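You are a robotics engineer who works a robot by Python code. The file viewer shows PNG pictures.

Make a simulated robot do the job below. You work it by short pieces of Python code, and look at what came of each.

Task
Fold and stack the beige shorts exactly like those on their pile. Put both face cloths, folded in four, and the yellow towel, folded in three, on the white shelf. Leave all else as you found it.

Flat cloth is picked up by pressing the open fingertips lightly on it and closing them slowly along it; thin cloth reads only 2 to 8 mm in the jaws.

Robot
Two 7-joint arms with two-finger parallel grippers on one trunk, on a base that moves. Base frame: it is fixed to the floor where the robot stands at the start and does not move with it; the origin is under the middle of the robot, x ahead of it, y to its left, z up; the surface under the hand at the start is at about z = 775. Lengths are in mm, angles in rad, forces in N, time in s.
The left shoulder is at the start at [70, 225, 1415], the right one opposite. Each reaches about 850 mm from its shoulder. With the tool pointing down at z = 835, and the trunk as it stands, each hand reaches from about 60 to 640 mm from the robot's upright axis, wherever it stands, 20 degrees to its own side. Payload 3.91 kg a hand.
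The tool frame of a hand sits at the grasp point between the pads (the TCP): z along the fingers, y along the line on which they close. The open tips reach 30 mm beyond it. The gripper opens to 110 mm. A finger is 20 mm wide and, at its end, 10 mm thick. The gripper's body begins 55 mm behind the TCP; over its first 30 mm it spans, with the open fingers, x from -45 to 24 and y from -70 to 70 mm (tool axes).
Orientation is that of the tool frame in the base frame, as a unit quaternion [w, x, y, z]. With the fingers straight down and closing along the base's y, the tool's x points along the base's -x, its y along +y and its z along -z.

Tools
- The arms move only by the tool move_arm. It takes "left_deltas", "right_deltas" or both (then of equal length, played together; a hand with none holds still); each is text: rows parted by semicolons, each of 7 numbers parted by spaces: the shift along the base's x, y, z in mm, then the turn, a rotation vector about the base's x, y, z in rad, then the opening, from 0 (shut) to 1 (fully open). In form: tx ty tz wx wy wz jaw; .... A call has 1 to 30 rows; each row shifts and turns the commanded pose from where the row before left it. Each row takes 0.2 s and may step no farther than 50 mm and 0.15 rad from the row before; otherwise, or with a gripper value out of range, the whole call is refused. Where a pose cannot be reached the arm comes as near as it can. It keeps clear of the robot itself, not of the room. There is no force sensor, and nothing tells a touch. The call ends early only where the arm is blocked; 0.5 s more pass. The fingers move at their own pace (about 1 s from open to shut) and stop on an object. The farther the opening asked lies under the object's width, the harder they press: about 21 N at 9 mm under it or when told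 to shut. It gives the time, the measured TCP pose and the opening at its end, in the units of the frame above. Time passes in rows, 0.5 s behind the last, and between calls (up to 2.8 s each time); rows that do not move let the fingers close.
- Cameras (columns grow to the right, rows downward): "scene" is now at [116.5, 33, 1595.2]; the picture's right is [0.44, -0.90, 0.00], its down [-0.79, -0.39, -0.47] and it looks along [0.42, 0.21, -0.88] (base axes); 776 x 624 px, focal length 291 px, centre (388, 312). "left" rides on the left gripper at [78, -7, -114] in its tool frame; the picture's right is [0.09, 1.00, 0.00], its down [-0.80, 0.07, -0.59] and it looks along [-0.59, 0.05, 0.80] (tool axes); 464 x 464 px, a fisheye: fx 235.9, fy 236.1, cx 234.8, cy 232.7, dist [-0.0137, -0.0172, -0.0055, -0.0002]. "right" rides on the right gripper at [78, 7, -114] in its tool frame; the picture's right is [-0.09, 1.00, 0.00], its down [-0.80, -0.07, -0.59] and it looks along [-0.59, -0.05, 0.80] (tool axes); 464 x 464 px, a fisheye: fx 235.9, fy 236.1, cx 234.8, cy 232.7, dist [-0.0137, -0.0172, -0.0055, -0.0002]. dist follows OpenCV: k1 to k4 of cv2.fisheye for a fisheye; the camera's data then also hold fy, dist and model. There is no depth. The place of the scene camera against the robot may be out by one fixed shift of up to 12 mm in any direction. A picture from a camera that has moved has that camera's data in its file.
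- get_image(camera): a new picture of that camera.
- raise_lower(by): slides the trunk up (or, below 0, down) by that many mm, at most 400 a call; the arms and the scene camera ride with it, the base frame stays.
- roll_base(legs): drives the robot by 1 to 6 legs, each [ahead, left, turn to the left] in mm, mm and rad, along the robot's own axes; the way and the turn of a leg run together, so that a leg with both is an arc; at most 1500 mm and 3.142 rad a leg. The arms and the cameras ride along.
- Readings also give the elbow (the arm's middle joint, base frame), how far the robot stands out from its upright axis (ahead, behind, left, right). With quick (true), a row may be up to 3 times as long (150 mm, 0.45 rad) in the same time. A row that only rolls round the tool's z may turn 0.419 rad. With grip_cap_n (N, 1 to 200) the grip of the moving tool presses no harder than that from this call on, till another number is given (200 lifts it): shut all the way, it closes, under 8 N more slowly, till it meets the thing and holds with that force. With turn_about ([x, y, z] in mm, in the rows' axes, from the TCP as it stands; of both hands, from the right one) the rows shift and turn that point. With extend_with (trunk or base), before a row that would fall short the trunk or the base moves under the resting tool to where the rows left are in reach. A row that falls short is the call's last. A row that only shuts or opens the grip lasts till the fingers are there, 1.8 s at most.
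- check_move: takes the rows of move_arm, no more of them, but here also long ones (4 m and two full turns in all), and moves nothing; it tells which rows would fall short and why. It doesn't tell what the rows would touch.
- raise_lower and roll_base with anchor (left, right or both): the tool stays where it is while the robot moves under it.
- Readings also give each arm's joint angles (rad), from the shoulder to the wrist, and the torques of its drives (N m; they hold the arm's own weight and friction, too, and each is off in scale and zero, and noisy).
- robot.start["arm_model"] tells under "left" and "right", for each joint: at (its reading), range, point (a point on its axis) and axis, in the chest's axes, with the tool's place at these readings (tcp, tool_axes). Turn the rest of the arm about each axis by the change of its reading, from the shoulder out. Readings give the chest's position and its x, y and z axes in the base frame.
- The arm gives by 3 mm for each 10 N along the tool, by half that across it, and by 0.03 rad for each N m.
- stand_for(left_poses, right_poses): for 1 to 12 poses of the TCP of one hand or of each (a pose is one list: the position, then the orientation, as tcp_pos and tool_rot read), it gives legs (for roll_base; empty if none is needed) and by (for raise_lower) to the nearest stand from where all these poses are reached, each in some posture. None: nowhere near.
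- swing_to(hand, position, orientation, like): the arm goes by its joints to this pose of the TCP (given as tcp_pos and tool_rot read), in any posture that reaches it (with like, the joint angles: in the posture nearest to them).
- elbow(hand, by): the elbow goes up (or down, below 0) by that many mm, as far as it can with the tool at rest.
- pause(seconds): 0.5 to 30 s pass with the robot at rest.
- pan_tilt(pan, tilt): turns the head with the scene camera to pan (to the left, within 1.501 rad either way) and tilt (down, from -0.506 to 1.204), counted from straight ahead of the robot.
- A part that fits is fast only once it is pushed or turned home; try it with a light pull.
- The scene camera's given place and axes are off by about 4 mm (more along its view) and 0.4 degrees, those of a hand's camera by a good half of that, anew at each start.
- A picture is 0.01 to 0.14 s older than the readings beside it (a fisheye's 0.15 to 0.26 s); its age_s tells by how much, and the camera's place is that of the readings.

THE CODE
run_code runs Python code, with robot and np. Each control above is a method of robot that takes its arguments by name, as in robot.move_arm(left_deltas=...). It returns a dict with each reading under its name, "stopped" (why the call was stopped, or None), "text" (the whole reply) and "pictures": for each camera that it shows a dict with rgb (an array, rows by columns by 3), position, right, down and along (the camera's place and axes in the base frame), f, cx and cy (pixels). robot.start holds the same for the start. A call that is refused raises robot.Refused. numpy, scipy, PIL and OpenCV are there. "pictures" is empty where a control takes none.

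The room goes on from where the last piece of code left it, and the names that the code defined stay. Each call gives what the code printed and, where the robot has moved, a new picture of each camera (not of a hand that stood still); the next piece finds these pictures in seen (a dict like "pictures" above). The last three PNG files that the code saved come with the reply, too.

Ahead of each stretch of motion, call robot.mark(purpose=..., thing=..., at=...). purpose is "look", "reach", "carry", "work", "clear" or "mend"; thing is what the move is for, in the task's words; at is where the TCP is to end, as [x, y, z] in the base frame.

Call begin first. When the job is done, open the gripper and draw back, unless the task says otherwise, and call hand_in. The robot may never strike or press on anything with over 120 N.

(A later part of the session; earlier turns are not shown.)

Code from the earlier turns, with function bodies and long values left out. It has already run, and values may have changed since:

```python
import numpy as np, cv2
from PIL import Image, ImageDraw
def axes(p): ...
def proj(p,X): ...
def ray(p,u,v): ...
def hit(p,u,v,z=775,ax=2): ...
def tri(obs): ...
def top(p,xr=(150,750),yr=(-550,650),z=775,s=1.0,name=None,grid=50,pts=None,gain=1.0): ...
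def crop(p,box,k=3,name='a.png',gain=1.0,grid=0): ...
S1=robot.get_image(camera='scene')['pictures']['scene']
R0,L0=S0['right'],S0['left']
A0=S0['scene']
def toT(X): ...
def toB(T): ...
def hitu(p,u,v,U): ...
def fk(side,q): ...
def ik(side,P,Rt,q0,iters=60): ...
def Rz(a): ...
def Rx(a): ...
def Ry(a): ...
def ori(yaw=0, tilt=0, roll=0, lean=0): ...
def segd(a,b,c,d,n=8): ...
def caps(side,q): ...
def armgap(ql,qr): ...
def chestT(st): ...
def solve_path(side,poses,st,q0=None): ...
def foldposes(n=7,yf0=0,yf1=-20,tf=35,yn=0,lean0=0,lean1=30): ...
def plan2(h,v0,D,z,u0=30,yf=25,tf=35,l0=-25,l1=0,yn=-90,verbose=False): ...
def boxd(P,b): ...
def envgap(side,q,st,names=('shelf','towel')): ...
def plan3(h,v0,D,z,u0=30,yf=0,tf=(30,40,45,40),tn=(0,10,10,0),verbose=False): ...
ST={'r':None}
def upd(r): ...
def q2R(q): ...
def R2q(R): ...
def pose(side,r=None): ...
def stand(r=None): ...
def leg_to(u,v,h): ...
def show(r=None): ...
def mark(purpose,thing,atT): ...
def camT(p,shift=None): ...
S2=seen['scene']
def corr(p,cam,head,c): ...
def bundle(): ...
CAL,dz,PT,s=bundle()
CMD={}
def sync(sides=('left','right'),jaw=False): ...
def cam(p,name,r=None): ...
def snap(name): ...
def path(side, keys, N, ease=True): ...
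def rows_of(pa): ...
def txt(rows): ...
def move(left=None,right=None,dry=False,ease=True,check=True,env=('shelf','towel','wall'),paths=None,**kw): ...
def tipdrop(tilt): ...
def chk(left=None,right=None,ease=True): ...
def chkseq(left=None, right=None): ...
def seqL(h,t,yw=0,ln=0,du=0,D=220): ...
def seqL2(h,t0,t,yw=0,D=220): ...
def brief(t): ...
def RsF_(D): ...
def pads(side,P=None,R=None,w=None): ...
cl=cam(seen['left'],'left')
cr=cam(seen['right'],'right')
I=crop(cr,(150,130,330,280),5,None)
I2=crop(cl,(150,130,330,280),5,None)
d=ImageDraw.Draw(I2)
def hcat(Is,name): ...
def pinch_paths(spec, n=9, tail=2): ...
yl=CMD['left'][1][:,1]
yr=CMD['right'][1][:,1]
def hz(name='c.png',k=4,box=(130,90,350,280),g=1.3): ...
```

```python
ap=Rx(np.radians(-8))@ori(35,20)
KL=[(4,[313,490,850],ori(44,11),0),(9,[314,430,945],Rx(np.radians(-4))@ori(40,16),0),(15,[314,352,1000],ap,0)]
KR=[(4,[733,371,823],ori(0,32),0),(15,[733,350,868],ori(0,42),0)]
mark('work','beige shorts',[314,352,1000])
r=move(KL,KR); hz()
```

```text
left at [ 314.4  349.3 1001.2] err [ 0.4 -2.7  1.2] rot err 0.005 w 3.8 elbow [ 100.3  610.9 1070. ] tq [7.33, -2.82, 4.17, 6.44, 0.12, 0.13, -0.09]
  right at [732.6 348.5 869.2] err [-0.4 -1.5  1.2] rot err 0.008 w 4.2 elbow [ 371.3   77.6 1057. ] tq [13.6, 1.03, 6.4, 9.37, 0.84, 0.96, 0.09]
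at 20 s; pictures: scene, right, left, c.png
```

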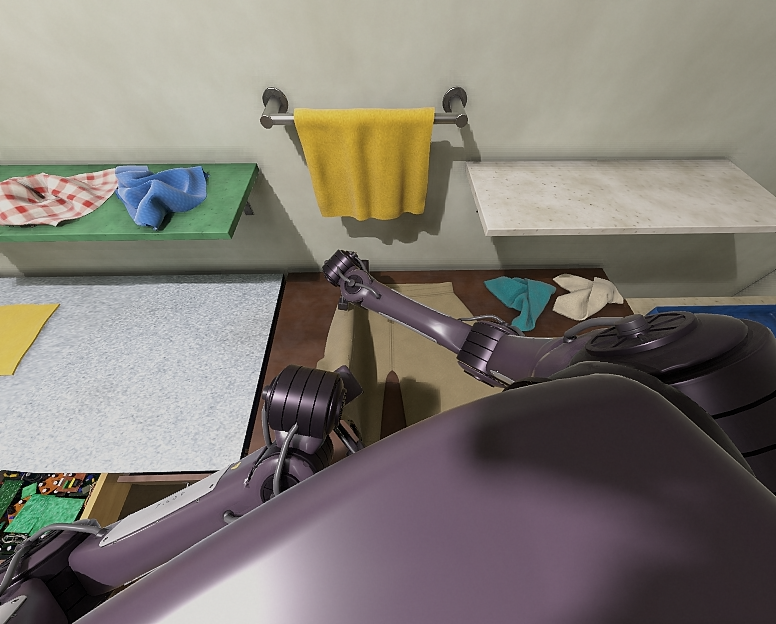

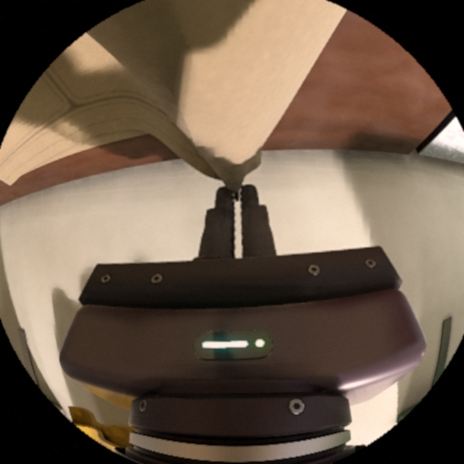

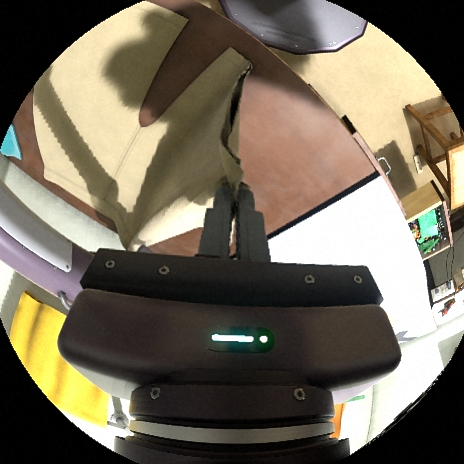

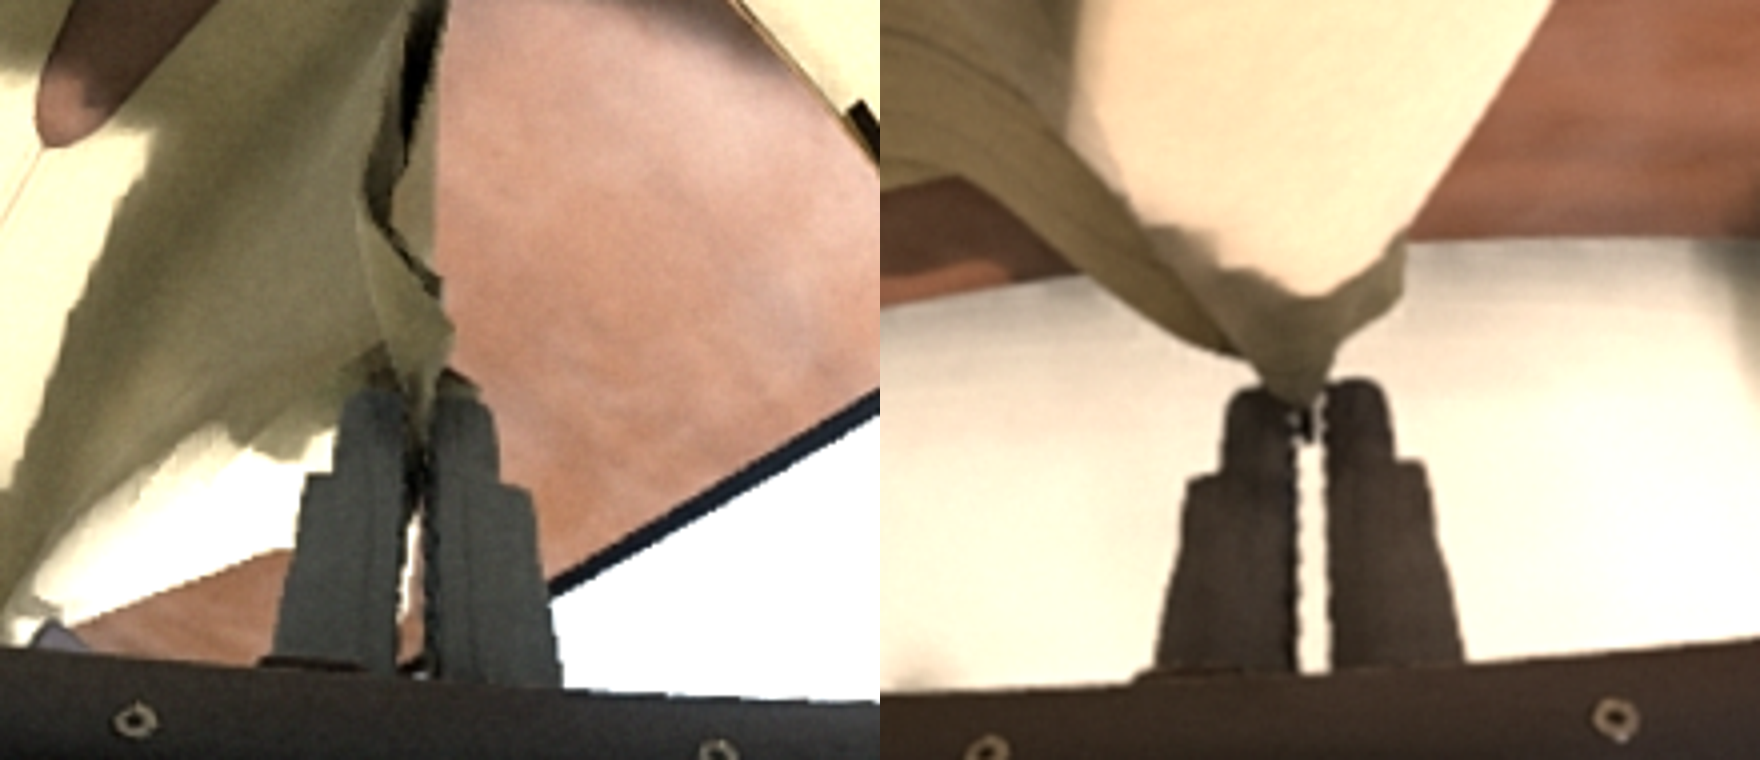

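```python
st=stand(); print(st)
D=230
print(brief(chkseq([([314,40+D,915],ori(22,8)),([314,-30+D,808],ori(-30,10))],[([733,105+D,850],ori(0,42)),([735,95+D,808],ori(0,38))])))
x,y,hh=ST['r']['robot x, y, heading']; d=Rz(-hh)@toB([0,-D,0.])
mark('work','beige shorts',[314,352-D,1000])
r=upd(robot.roll_base(legs=[[float(d[0]),float(d[1]),0.0]])); sync(); show()
```

```text
(43.23372408339765, 237.33028694602095, 29.24332714009509, 1309.7)
ok
t 23.6 stopped None stand [  42.9    5.6   28.5 1310. ]
  left [ 314.3  117.7 1000.8] z [0.28, 0.06, -0.96] y [-0.57, 0.81, -0.11] w 3.8 elbow [  62.1  358.8 1045. ] tq [6.74, -4.11, 3.74, 6.72, 0.16, 0.16, -0.08]
  right [733.1 113.5 868.8] z [0.67, -0.0, -0.74] y [0.0, 1.0, -0.0] w 4.2 elbow [ 370.2 -155.8 1057. ] tq [13.58, 0.8, 5.77, 9.1, 0.94, 0.7, 0.07]
at 24 s; pictures: scene, right, left
```

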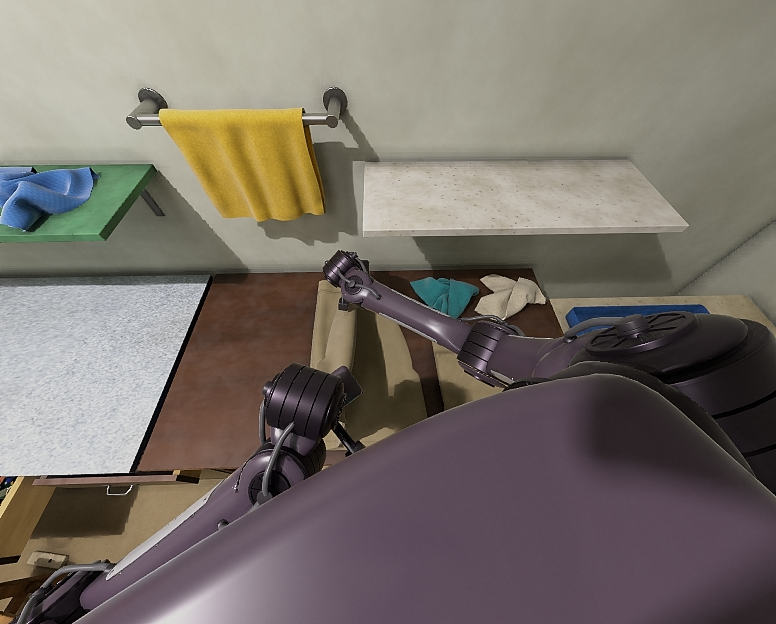

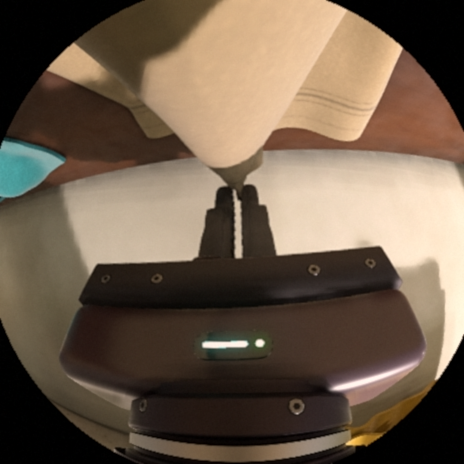

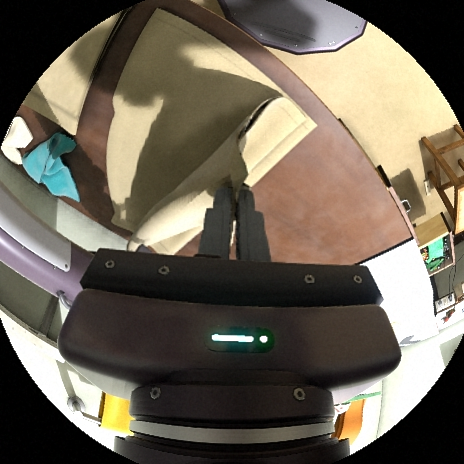

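```python
S3=seen['scene']; H3=ST['r']['robot x, y, heading'][2]
cs=cam(seen['scene'],'scene'); cl=cam(seen['left'],'left'); cr=cam(seen['right'],'right')
top(cs,xr=(230,830),yr=(-200,330),z=778,s=1.8,name='a.png',gain=1.3)
top(cl,xr=(230,830),yr=(-200,330),z=778,s=1.8,name='b.png')
top(cr,xr=(600,830),yr=(-50,300),z=778,s=3,name='c.png',grid=20)
```

```text
at 24 s; pictures: a.png, b.png, c.png
```

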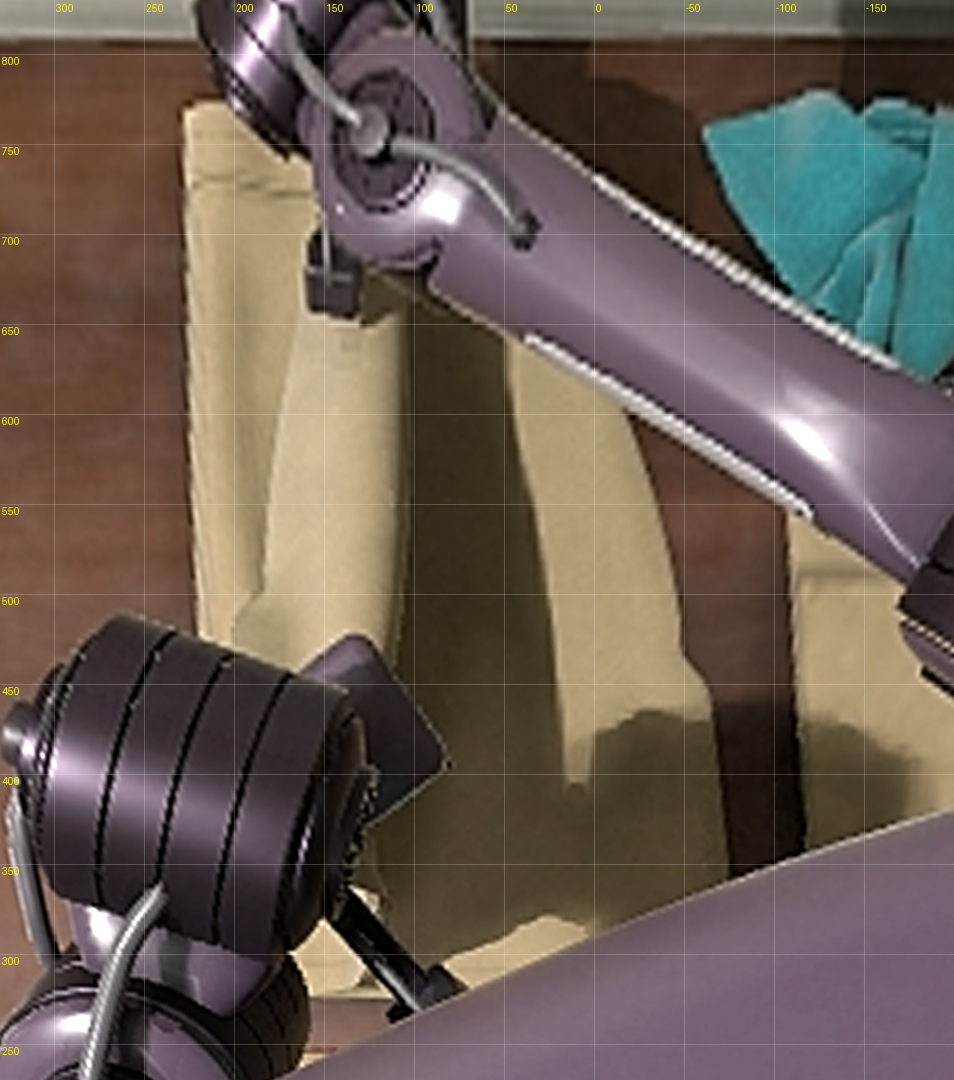

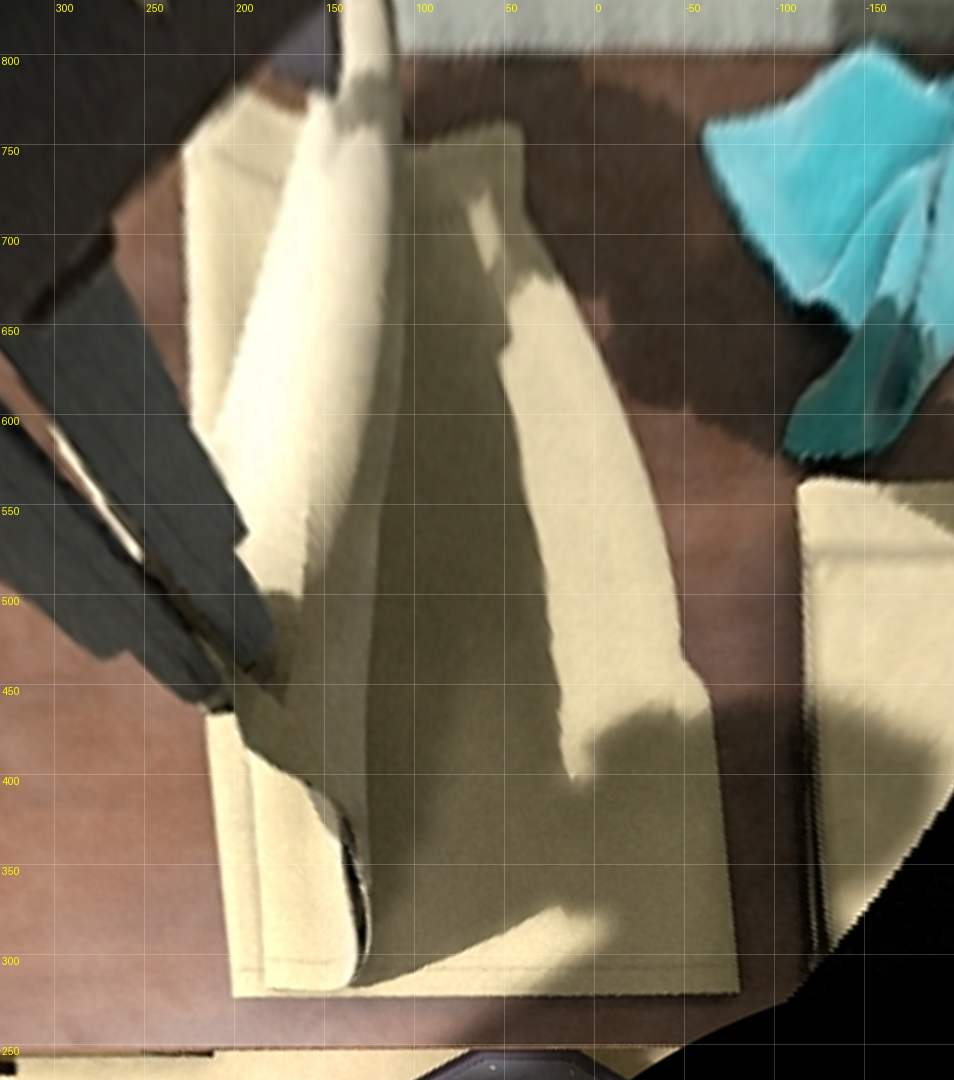

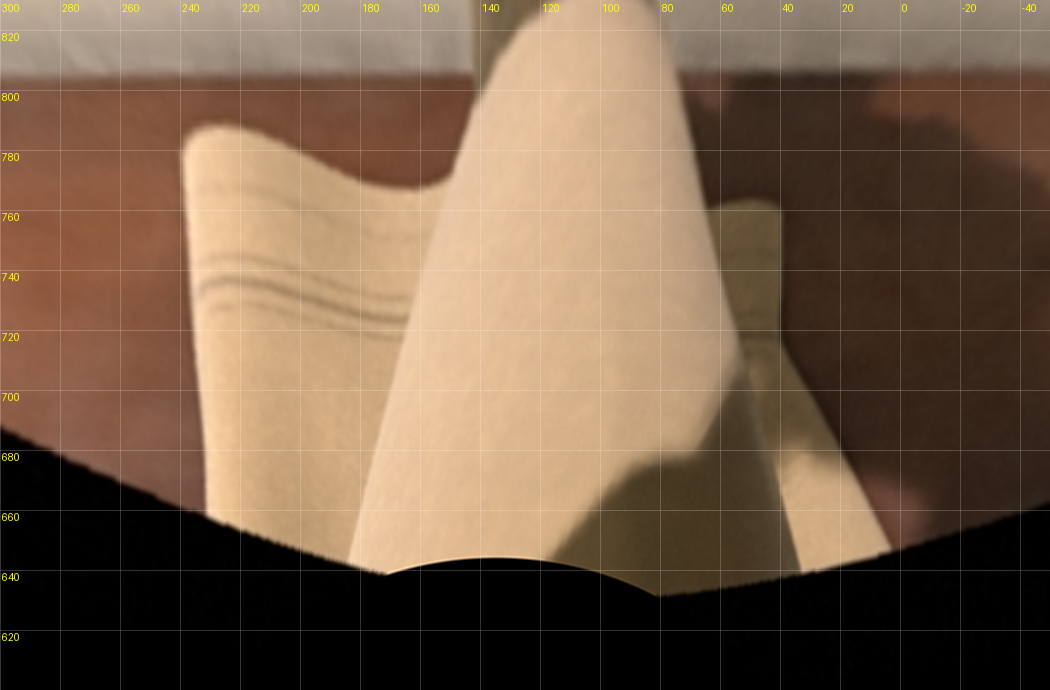

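```python
KR=[(6,[733,88,852],ori(0,42),0),(14,[733,70,817],ori(0,38),0)]
for mid,ym,tm,ye,te,ln in [([315,20,915],20,8,-35,8,0),([315,30,905],15,5,-35,5,0),([315,30,900],10,5,-40,5,0),([315,30,900],10,5,-25,0,0)]:
    KL=[(7,mid,ori(ym,tm),0),(15,[315,-57,816],ori(ye,te),0)]
    rw=rows_of(path('left',KL,15)); print(np.linalg.norm(rw[:,3:6],axis=1).max(),brief(chk(KL,KR)))
```

```text
0.1662378129682563 ok
0.14828549214800257 ok
0.14643520357626527 ok
0.10211473349191683 l[13,14] the robot's body 14.0,0.07
at 24 s; pictures: scene
```

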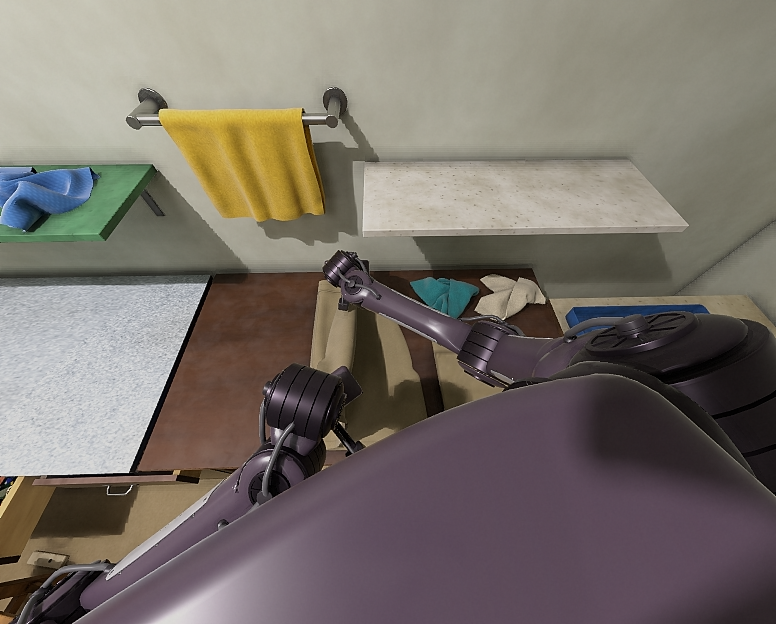

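```python
KR=[(7,[733,88,852],ori(0,42),0),(16,[733,70,817],ori(0,38),0)]
KL=[(8,[315,25,902],ori(10,5),0),(16,[315,-57,816],ori(-40,5),0)]
mark('work','beige shorts',[315,-57,816])
r=move(KL,KR); hz()
def tops(xr,yr,z=780,s=1.8,names=('scene','left','right'),gain=1.2,grid=50):
    for nm,f in zip(names,('a.png','b.png','d.png')): top(snap(nm),xr=xr,yr=yr,z=z,s=s,name=f,gain=gain if nm=='scene' else 1,grid=grid)
tops((230,830),(-200,330),names=('scene','left'))
```

```text
left at [315.2 -56.7 817.5] err [0.2 0.3 1.5] rot err 0.004 w 4.2 elbow [  33.   196.3 1015. ] tq [0.97, -9.42, -0.9, 6.16, -0.33, -0.1, -0.06]
  right at [732.4  70.3 817.8] err [-0.6  0.3  0.8] rot err 0.005 w 4.2 elbow [ 355.2 -168.7 1048. ] tq [11.96, 2.44, 5.43, 8.66, 0.73, 0.58, 0.09]
at 28 s; pictures: scene, right, left, c.png, a.png, b.png
```

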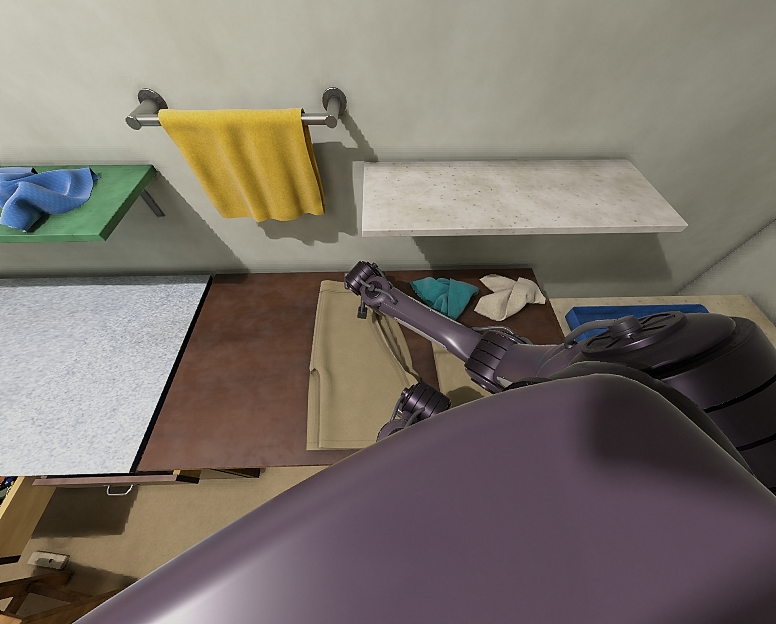

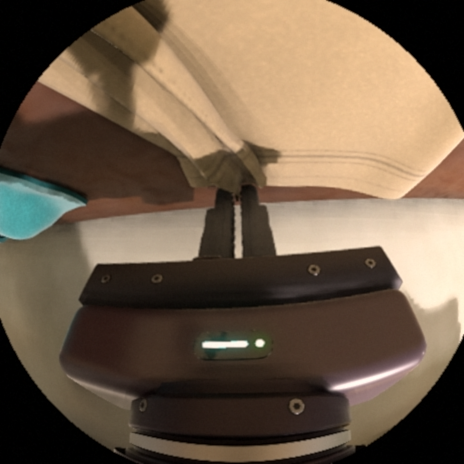

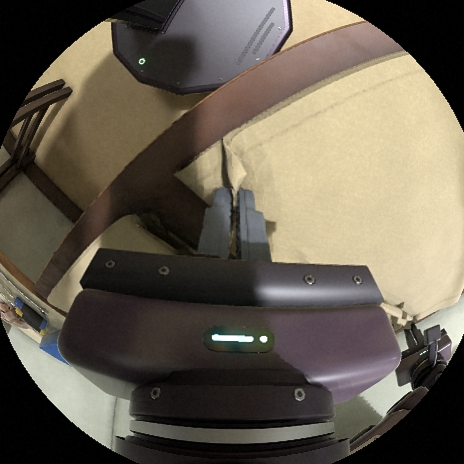

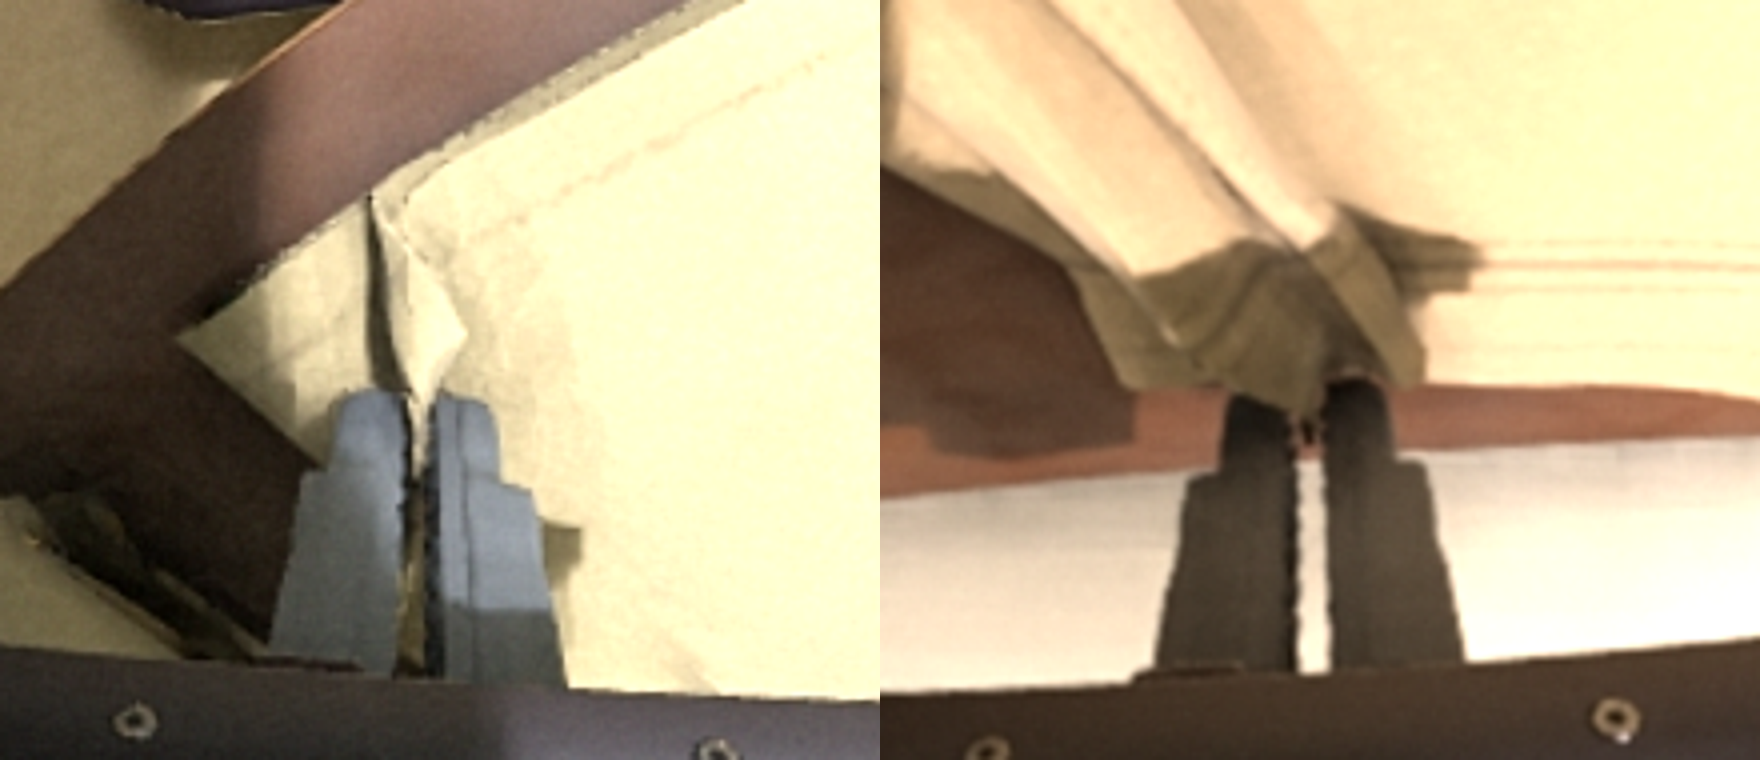

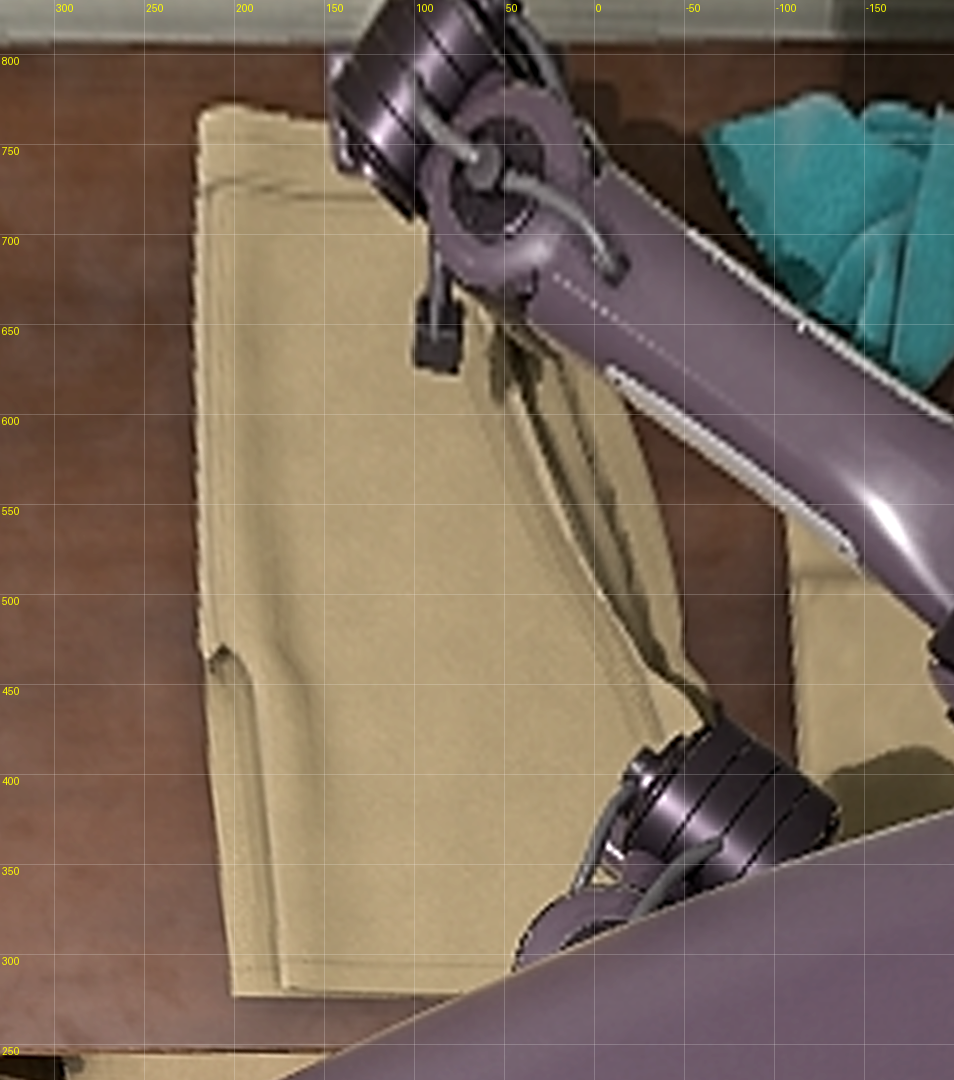

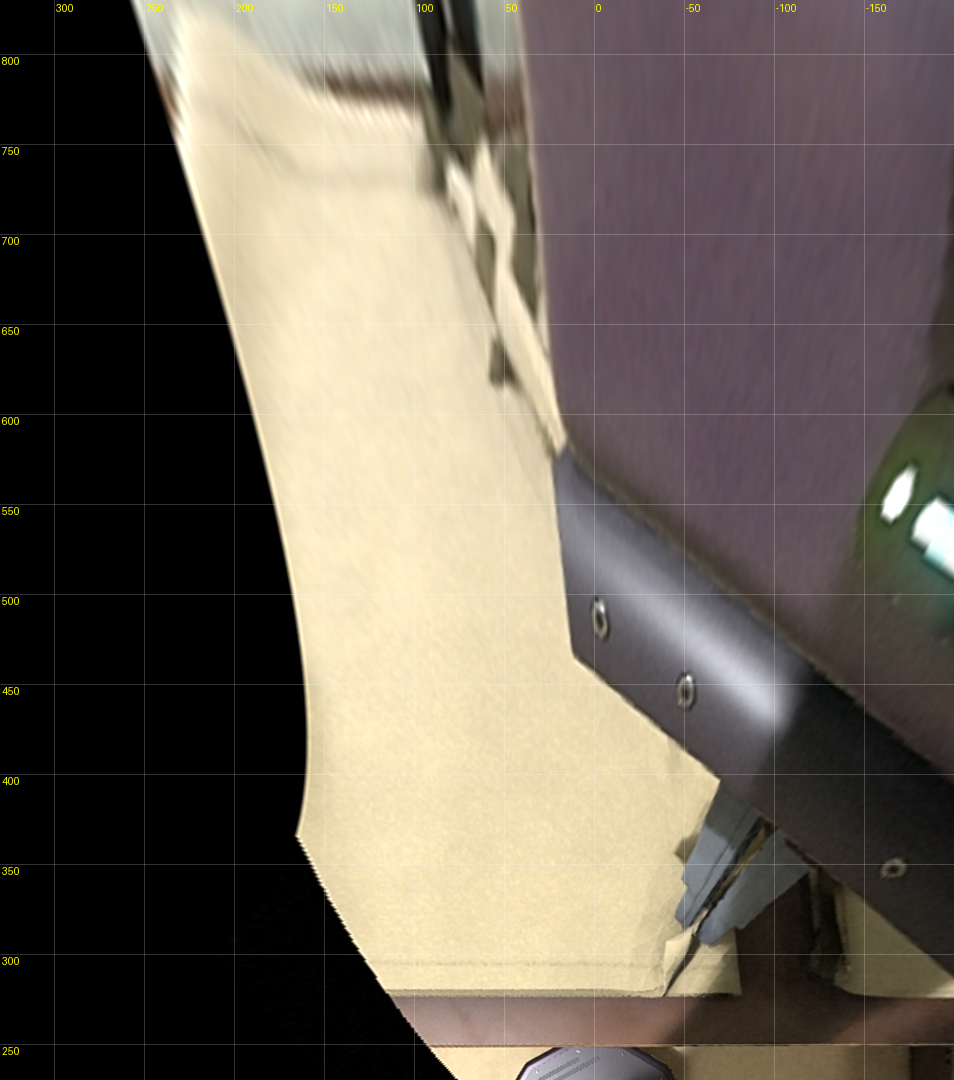

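```python
KL=[(3,[316,-54,817],None,40),(6,[316,-50,835],None,62),(12,[330,30,900],ori(-25,10),75)]
KR=[(3,[733,72,818],None,40),(6,[728,68,835],None,62),(12,[620,-10,895],ori(5,32),75)]
print(brief(chk(KL,KR)))
mark('clear','beige shorts',[330,30,900])
r=move(KL,KR)
tops((230,830),(-200,330))
```

```text
ok
  left at [329.7  29.7 900.7] err [-0.3 -0.3  0.7] rot err 0.005 w 75.2 elbow [   2.1  233.2 1009. ] tq [4.38, -7.62, 0.35, 8.13, 0.02, 0.18, -0.03]
  right at [619.5  -8.8 894.9] err [-0.5  1.2 -0.1] rot err 0.004 w 74.5 elbow [ 249.8 -259.3 1029. ] tq [6.81, 3.44, 4.86, 9.93, 0.55, 0.41, 0.09]
at 33 s; pictures: scene, right, left, a.png, b.png, d.png
```

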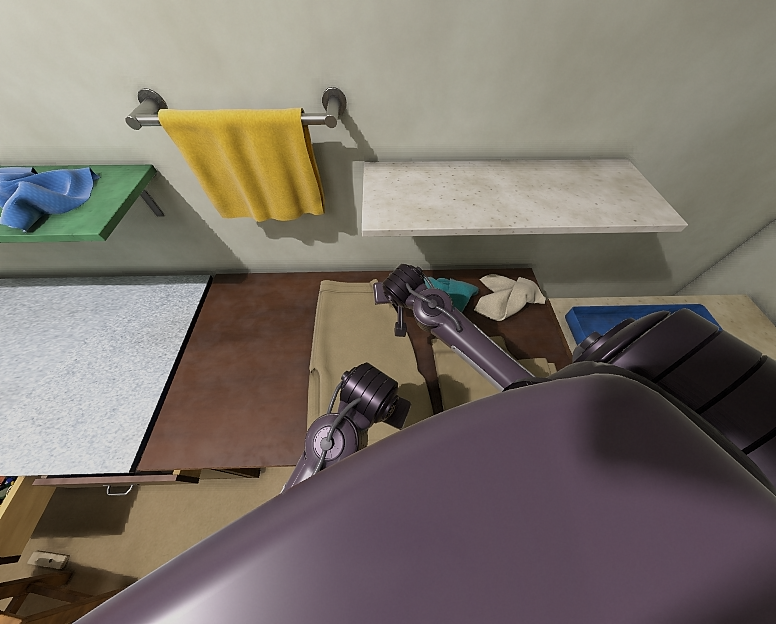

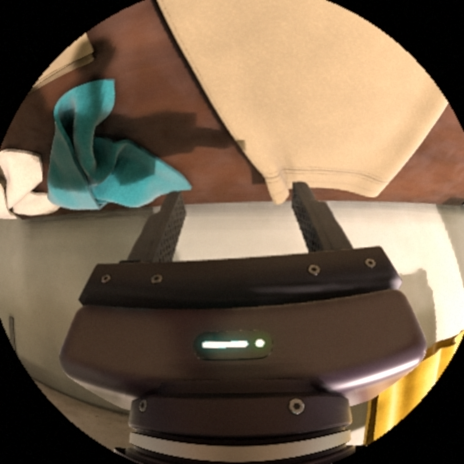

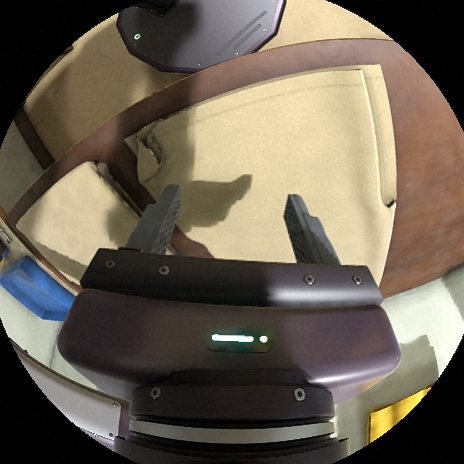

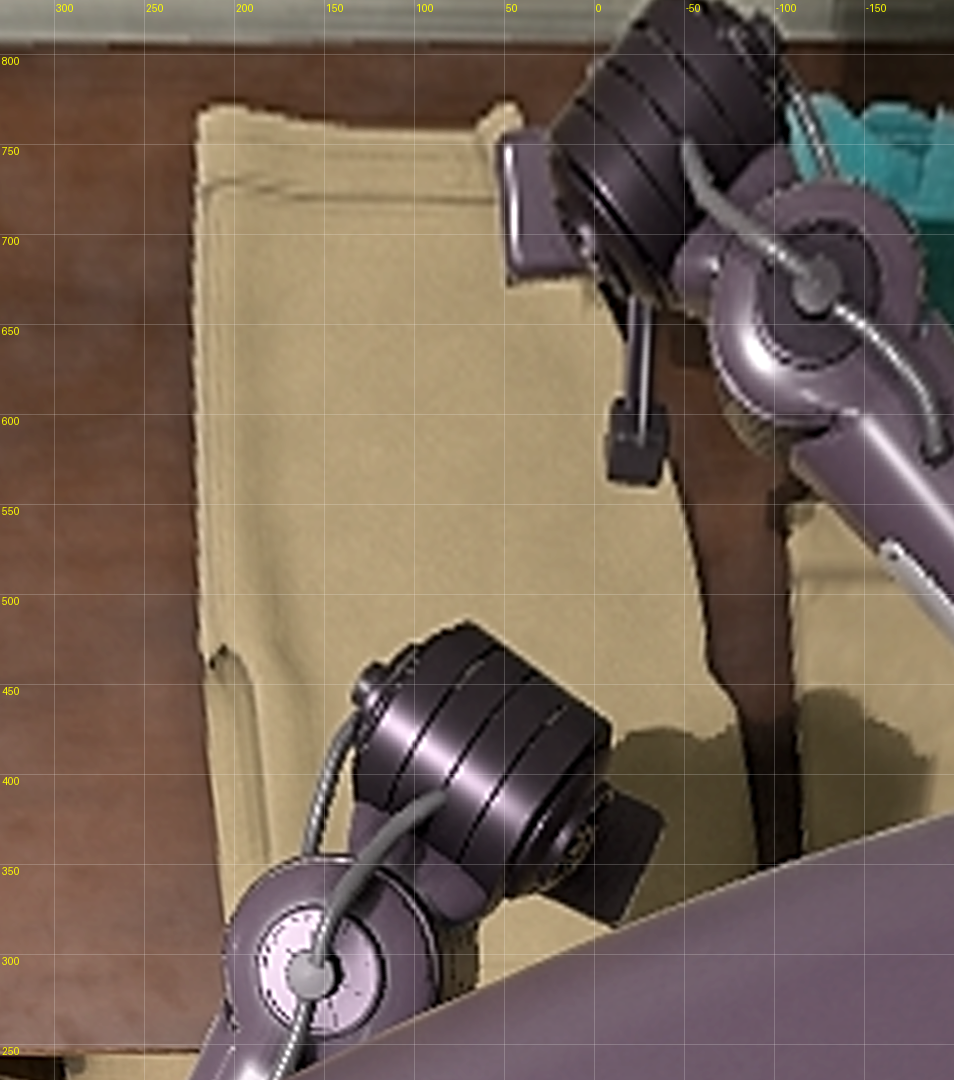

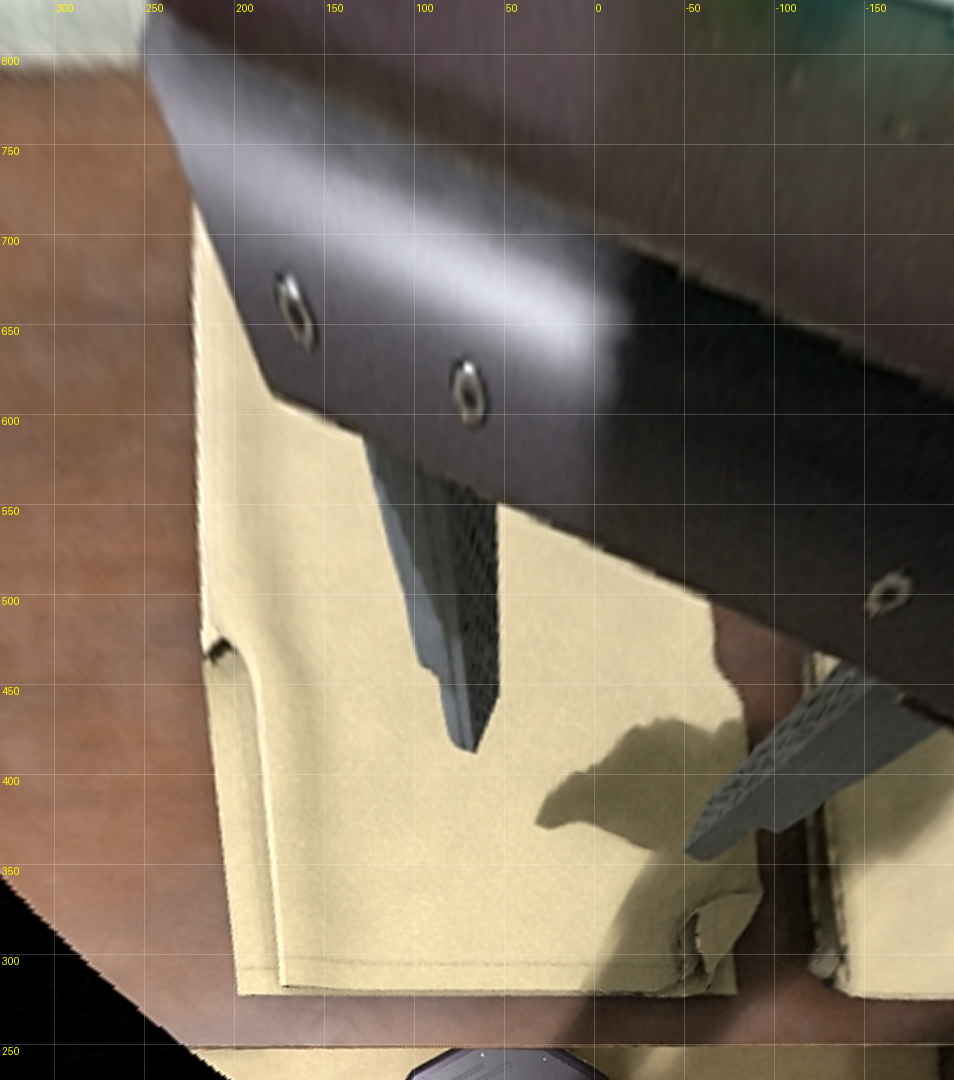

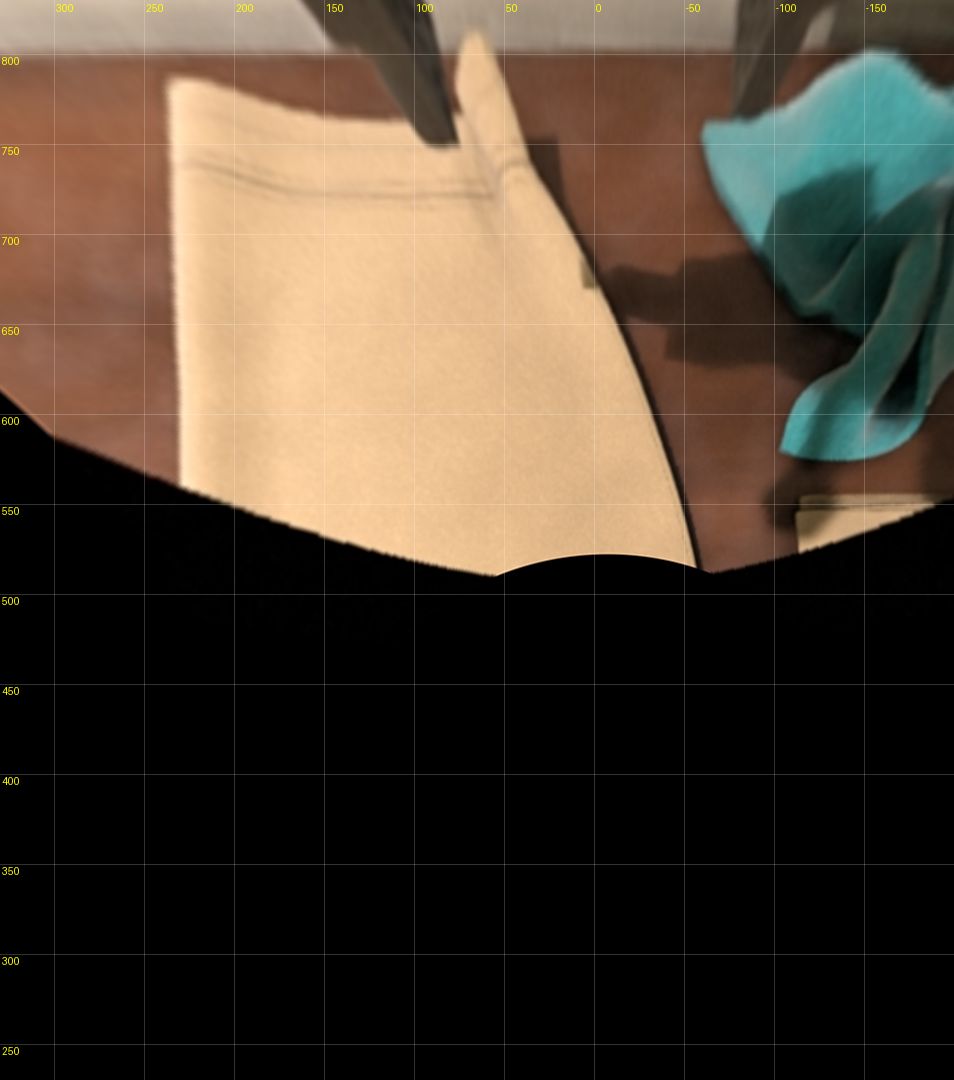

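```python
robot.pause(seconds=1.0) if False else None
pl=robot.get_image(camera='left')['pictures']['left']; pr=robot.get_image(camera='right')['pictures']['right']
crop(pl,(10,90,210,290),6,'a.png',gain=1.2)
crop(pr,(220,130,400,230),7,'b.png')
crop(pr,(0,20,200,230),5,'d.png',gain=1.3)
```

```text
at 33 s; pictures: a.png, b.png, d.png
```

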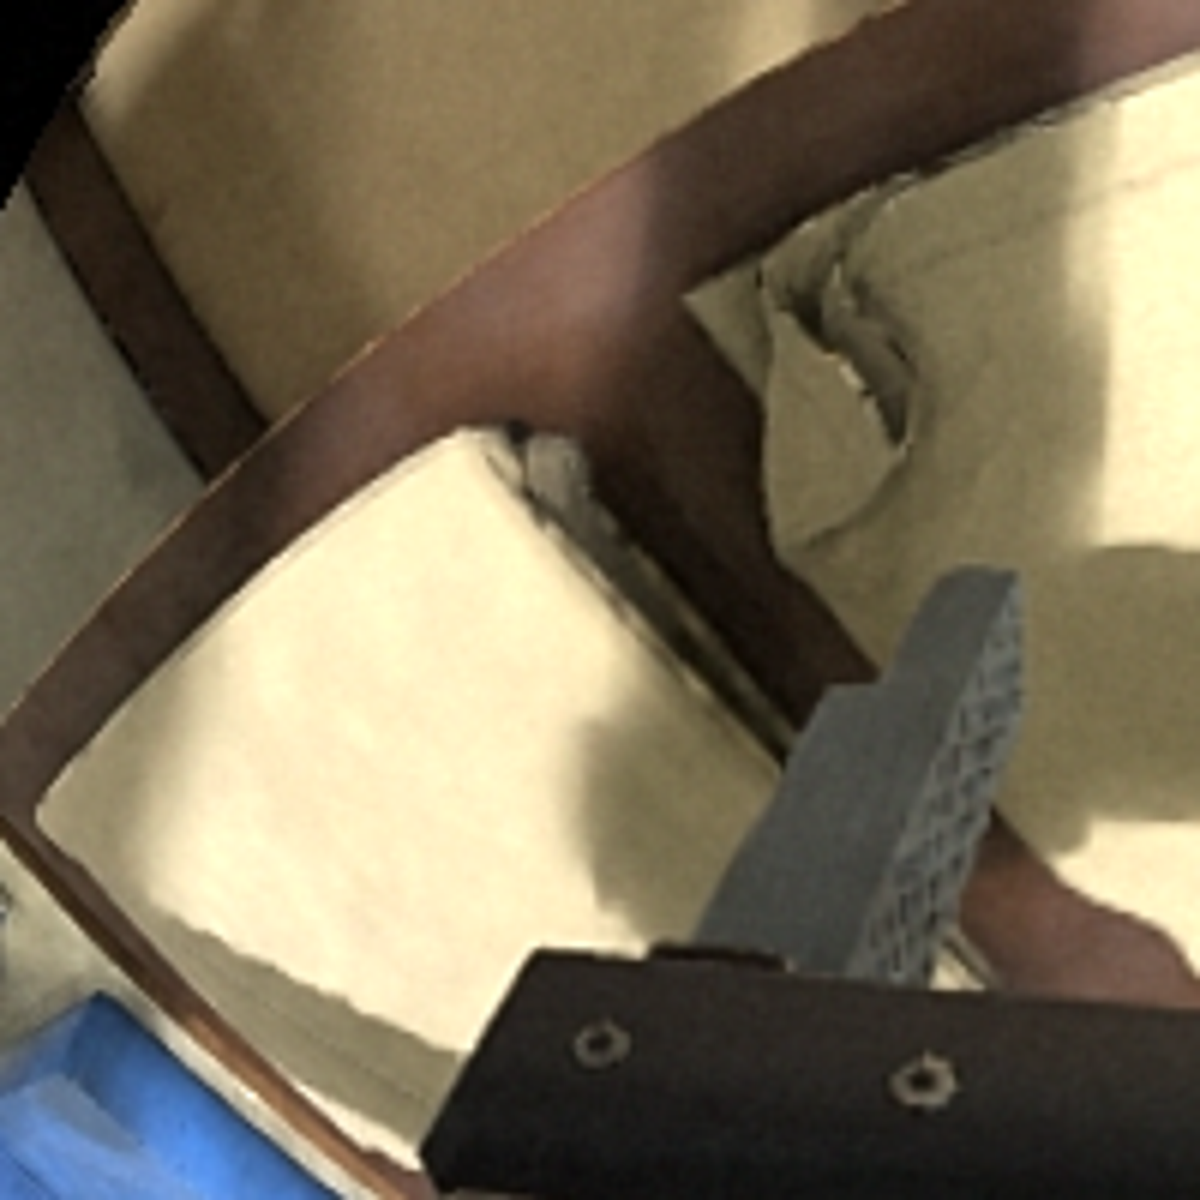

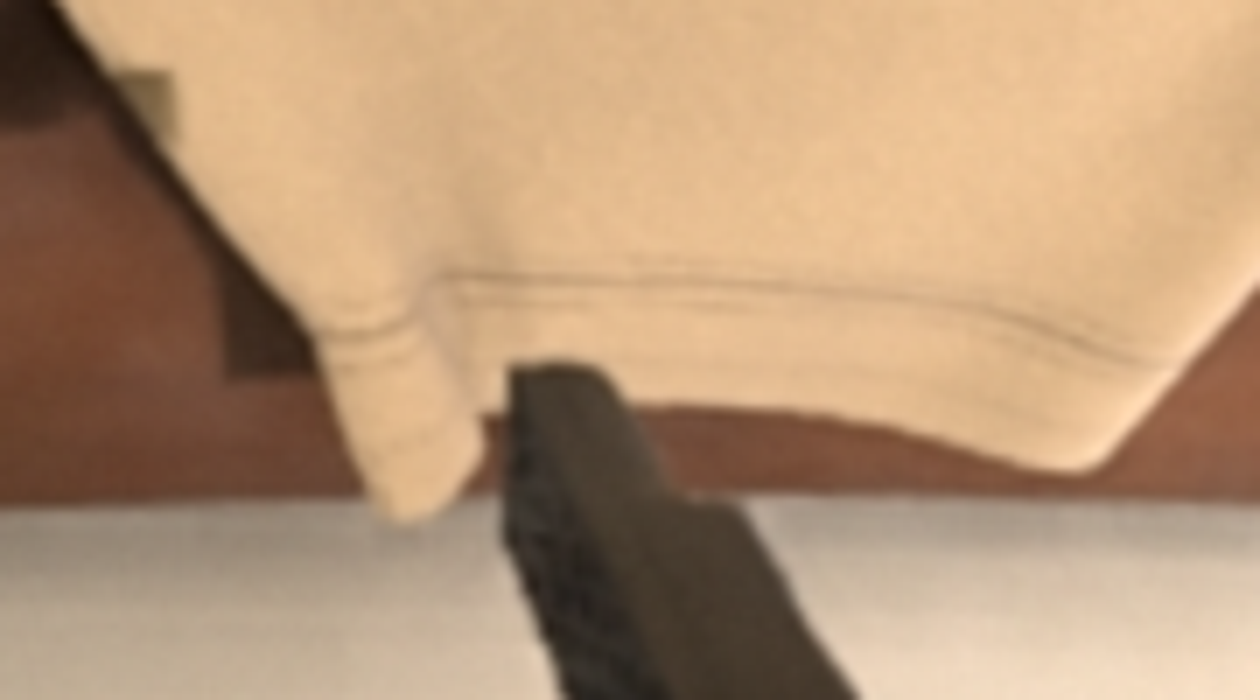

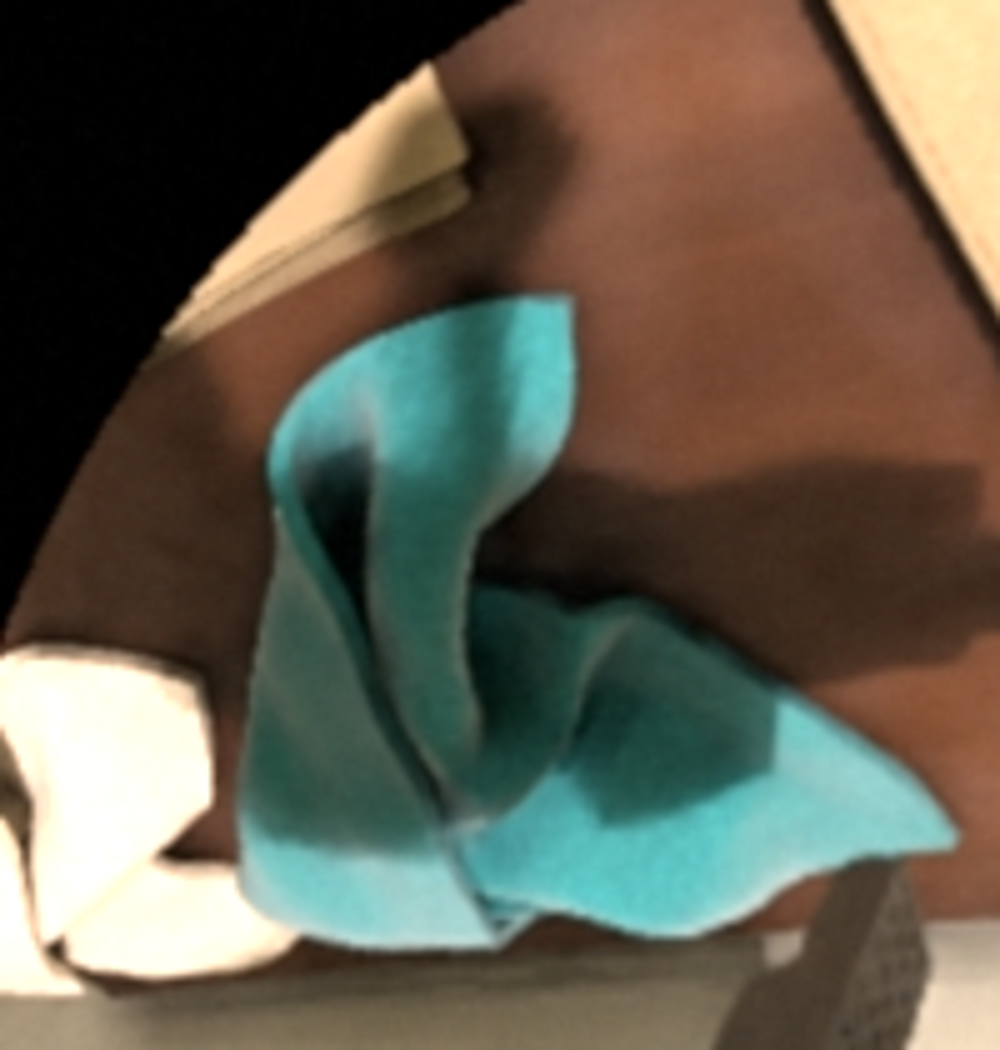

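```python
def camH(p,name,h): return camT(corr(p,name,h,CAL))
cA0,cS1,cS2,cS3=camH(A0,'scene',-0.001),camH(S1,'scene',-0.001),camH(S2,'scene',0.657),camH(S3,'scene',H3)
cR0,cL0=camH(R0,'right',0),camH(L0,'left',0)
cl=cam(pl,'left'); cr=cam(pr,'right'); S4=snap('scene')
print('near-left top',tri([(cl,86.2,160.8),(cR0,106.5,107.1),(cL0,17,154.8)]))
print('near-right top',tri([(cl,15.7,225.3),(cR0,9.9,180.9),(cS1,479.8,398)]))
print('waist-left top',tri([(cr,92.8,51.5),(cS1,352.3,357.5),(cS2,516.6,337.3)]))
print('waist-left low',hit(cr,93.3,59.8,777))
for nm,uv,z in[('waistR',(409.3,335.5),790),('hem1',(446.5,341.3),783),('hem2',(454,342.8),777),('hemjoin',(425,350),785)]: print(nm,hit(cS1,*uv,z))
print('hem1',tri([(cS1,446.5,341.3),(cR0,50,257.3)]),'hem2',tri([(cS1,454,342.8),(cR0,56,261.3)]))
top(cS1,xr=(240,600),yr=(-470,-80),z=790,s=3,name='a.png',gain=1.5,grid=20)
top(cR0,xr=(240,600),yr=(-470,-80),z=790,s=3,name='b.png',gain=1.2,grid=20)
top(cl,xr=(240,600),yr=(-470,-80),z=790,s=3,name='d.png',gain=1.0,grid=20)
```

```text
near-left top (array([ 274. , -128.5,  792.2]), [1.7, 0.7, 1.1])
near-right top (array([ 281.9, -391.1,  799.2]), [1.3, 1.5, 0.3])
waist-left top (array([ 541.8, -104. ,  795.4]), [0.8, 0.5, 1.1])
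waist-left low [ 555.2 -116.1  777. ]
waistR [ 547.3 -300.3  790. ]
hem1 [ 484.6 -403.6  783. ]
hem2 [ 472.9 -425.9  777. ]
hemjoin [ 482.5 -324.5  785. ]
hem1 (array([ 467.9, -392.8,  807.1]), [5.5, 5.5]) hem2 (array([ 483.7, -425.8,  775.9]), [9.8, 9.8])
at 33 s; pictures: a.png, b.png, d.png
```

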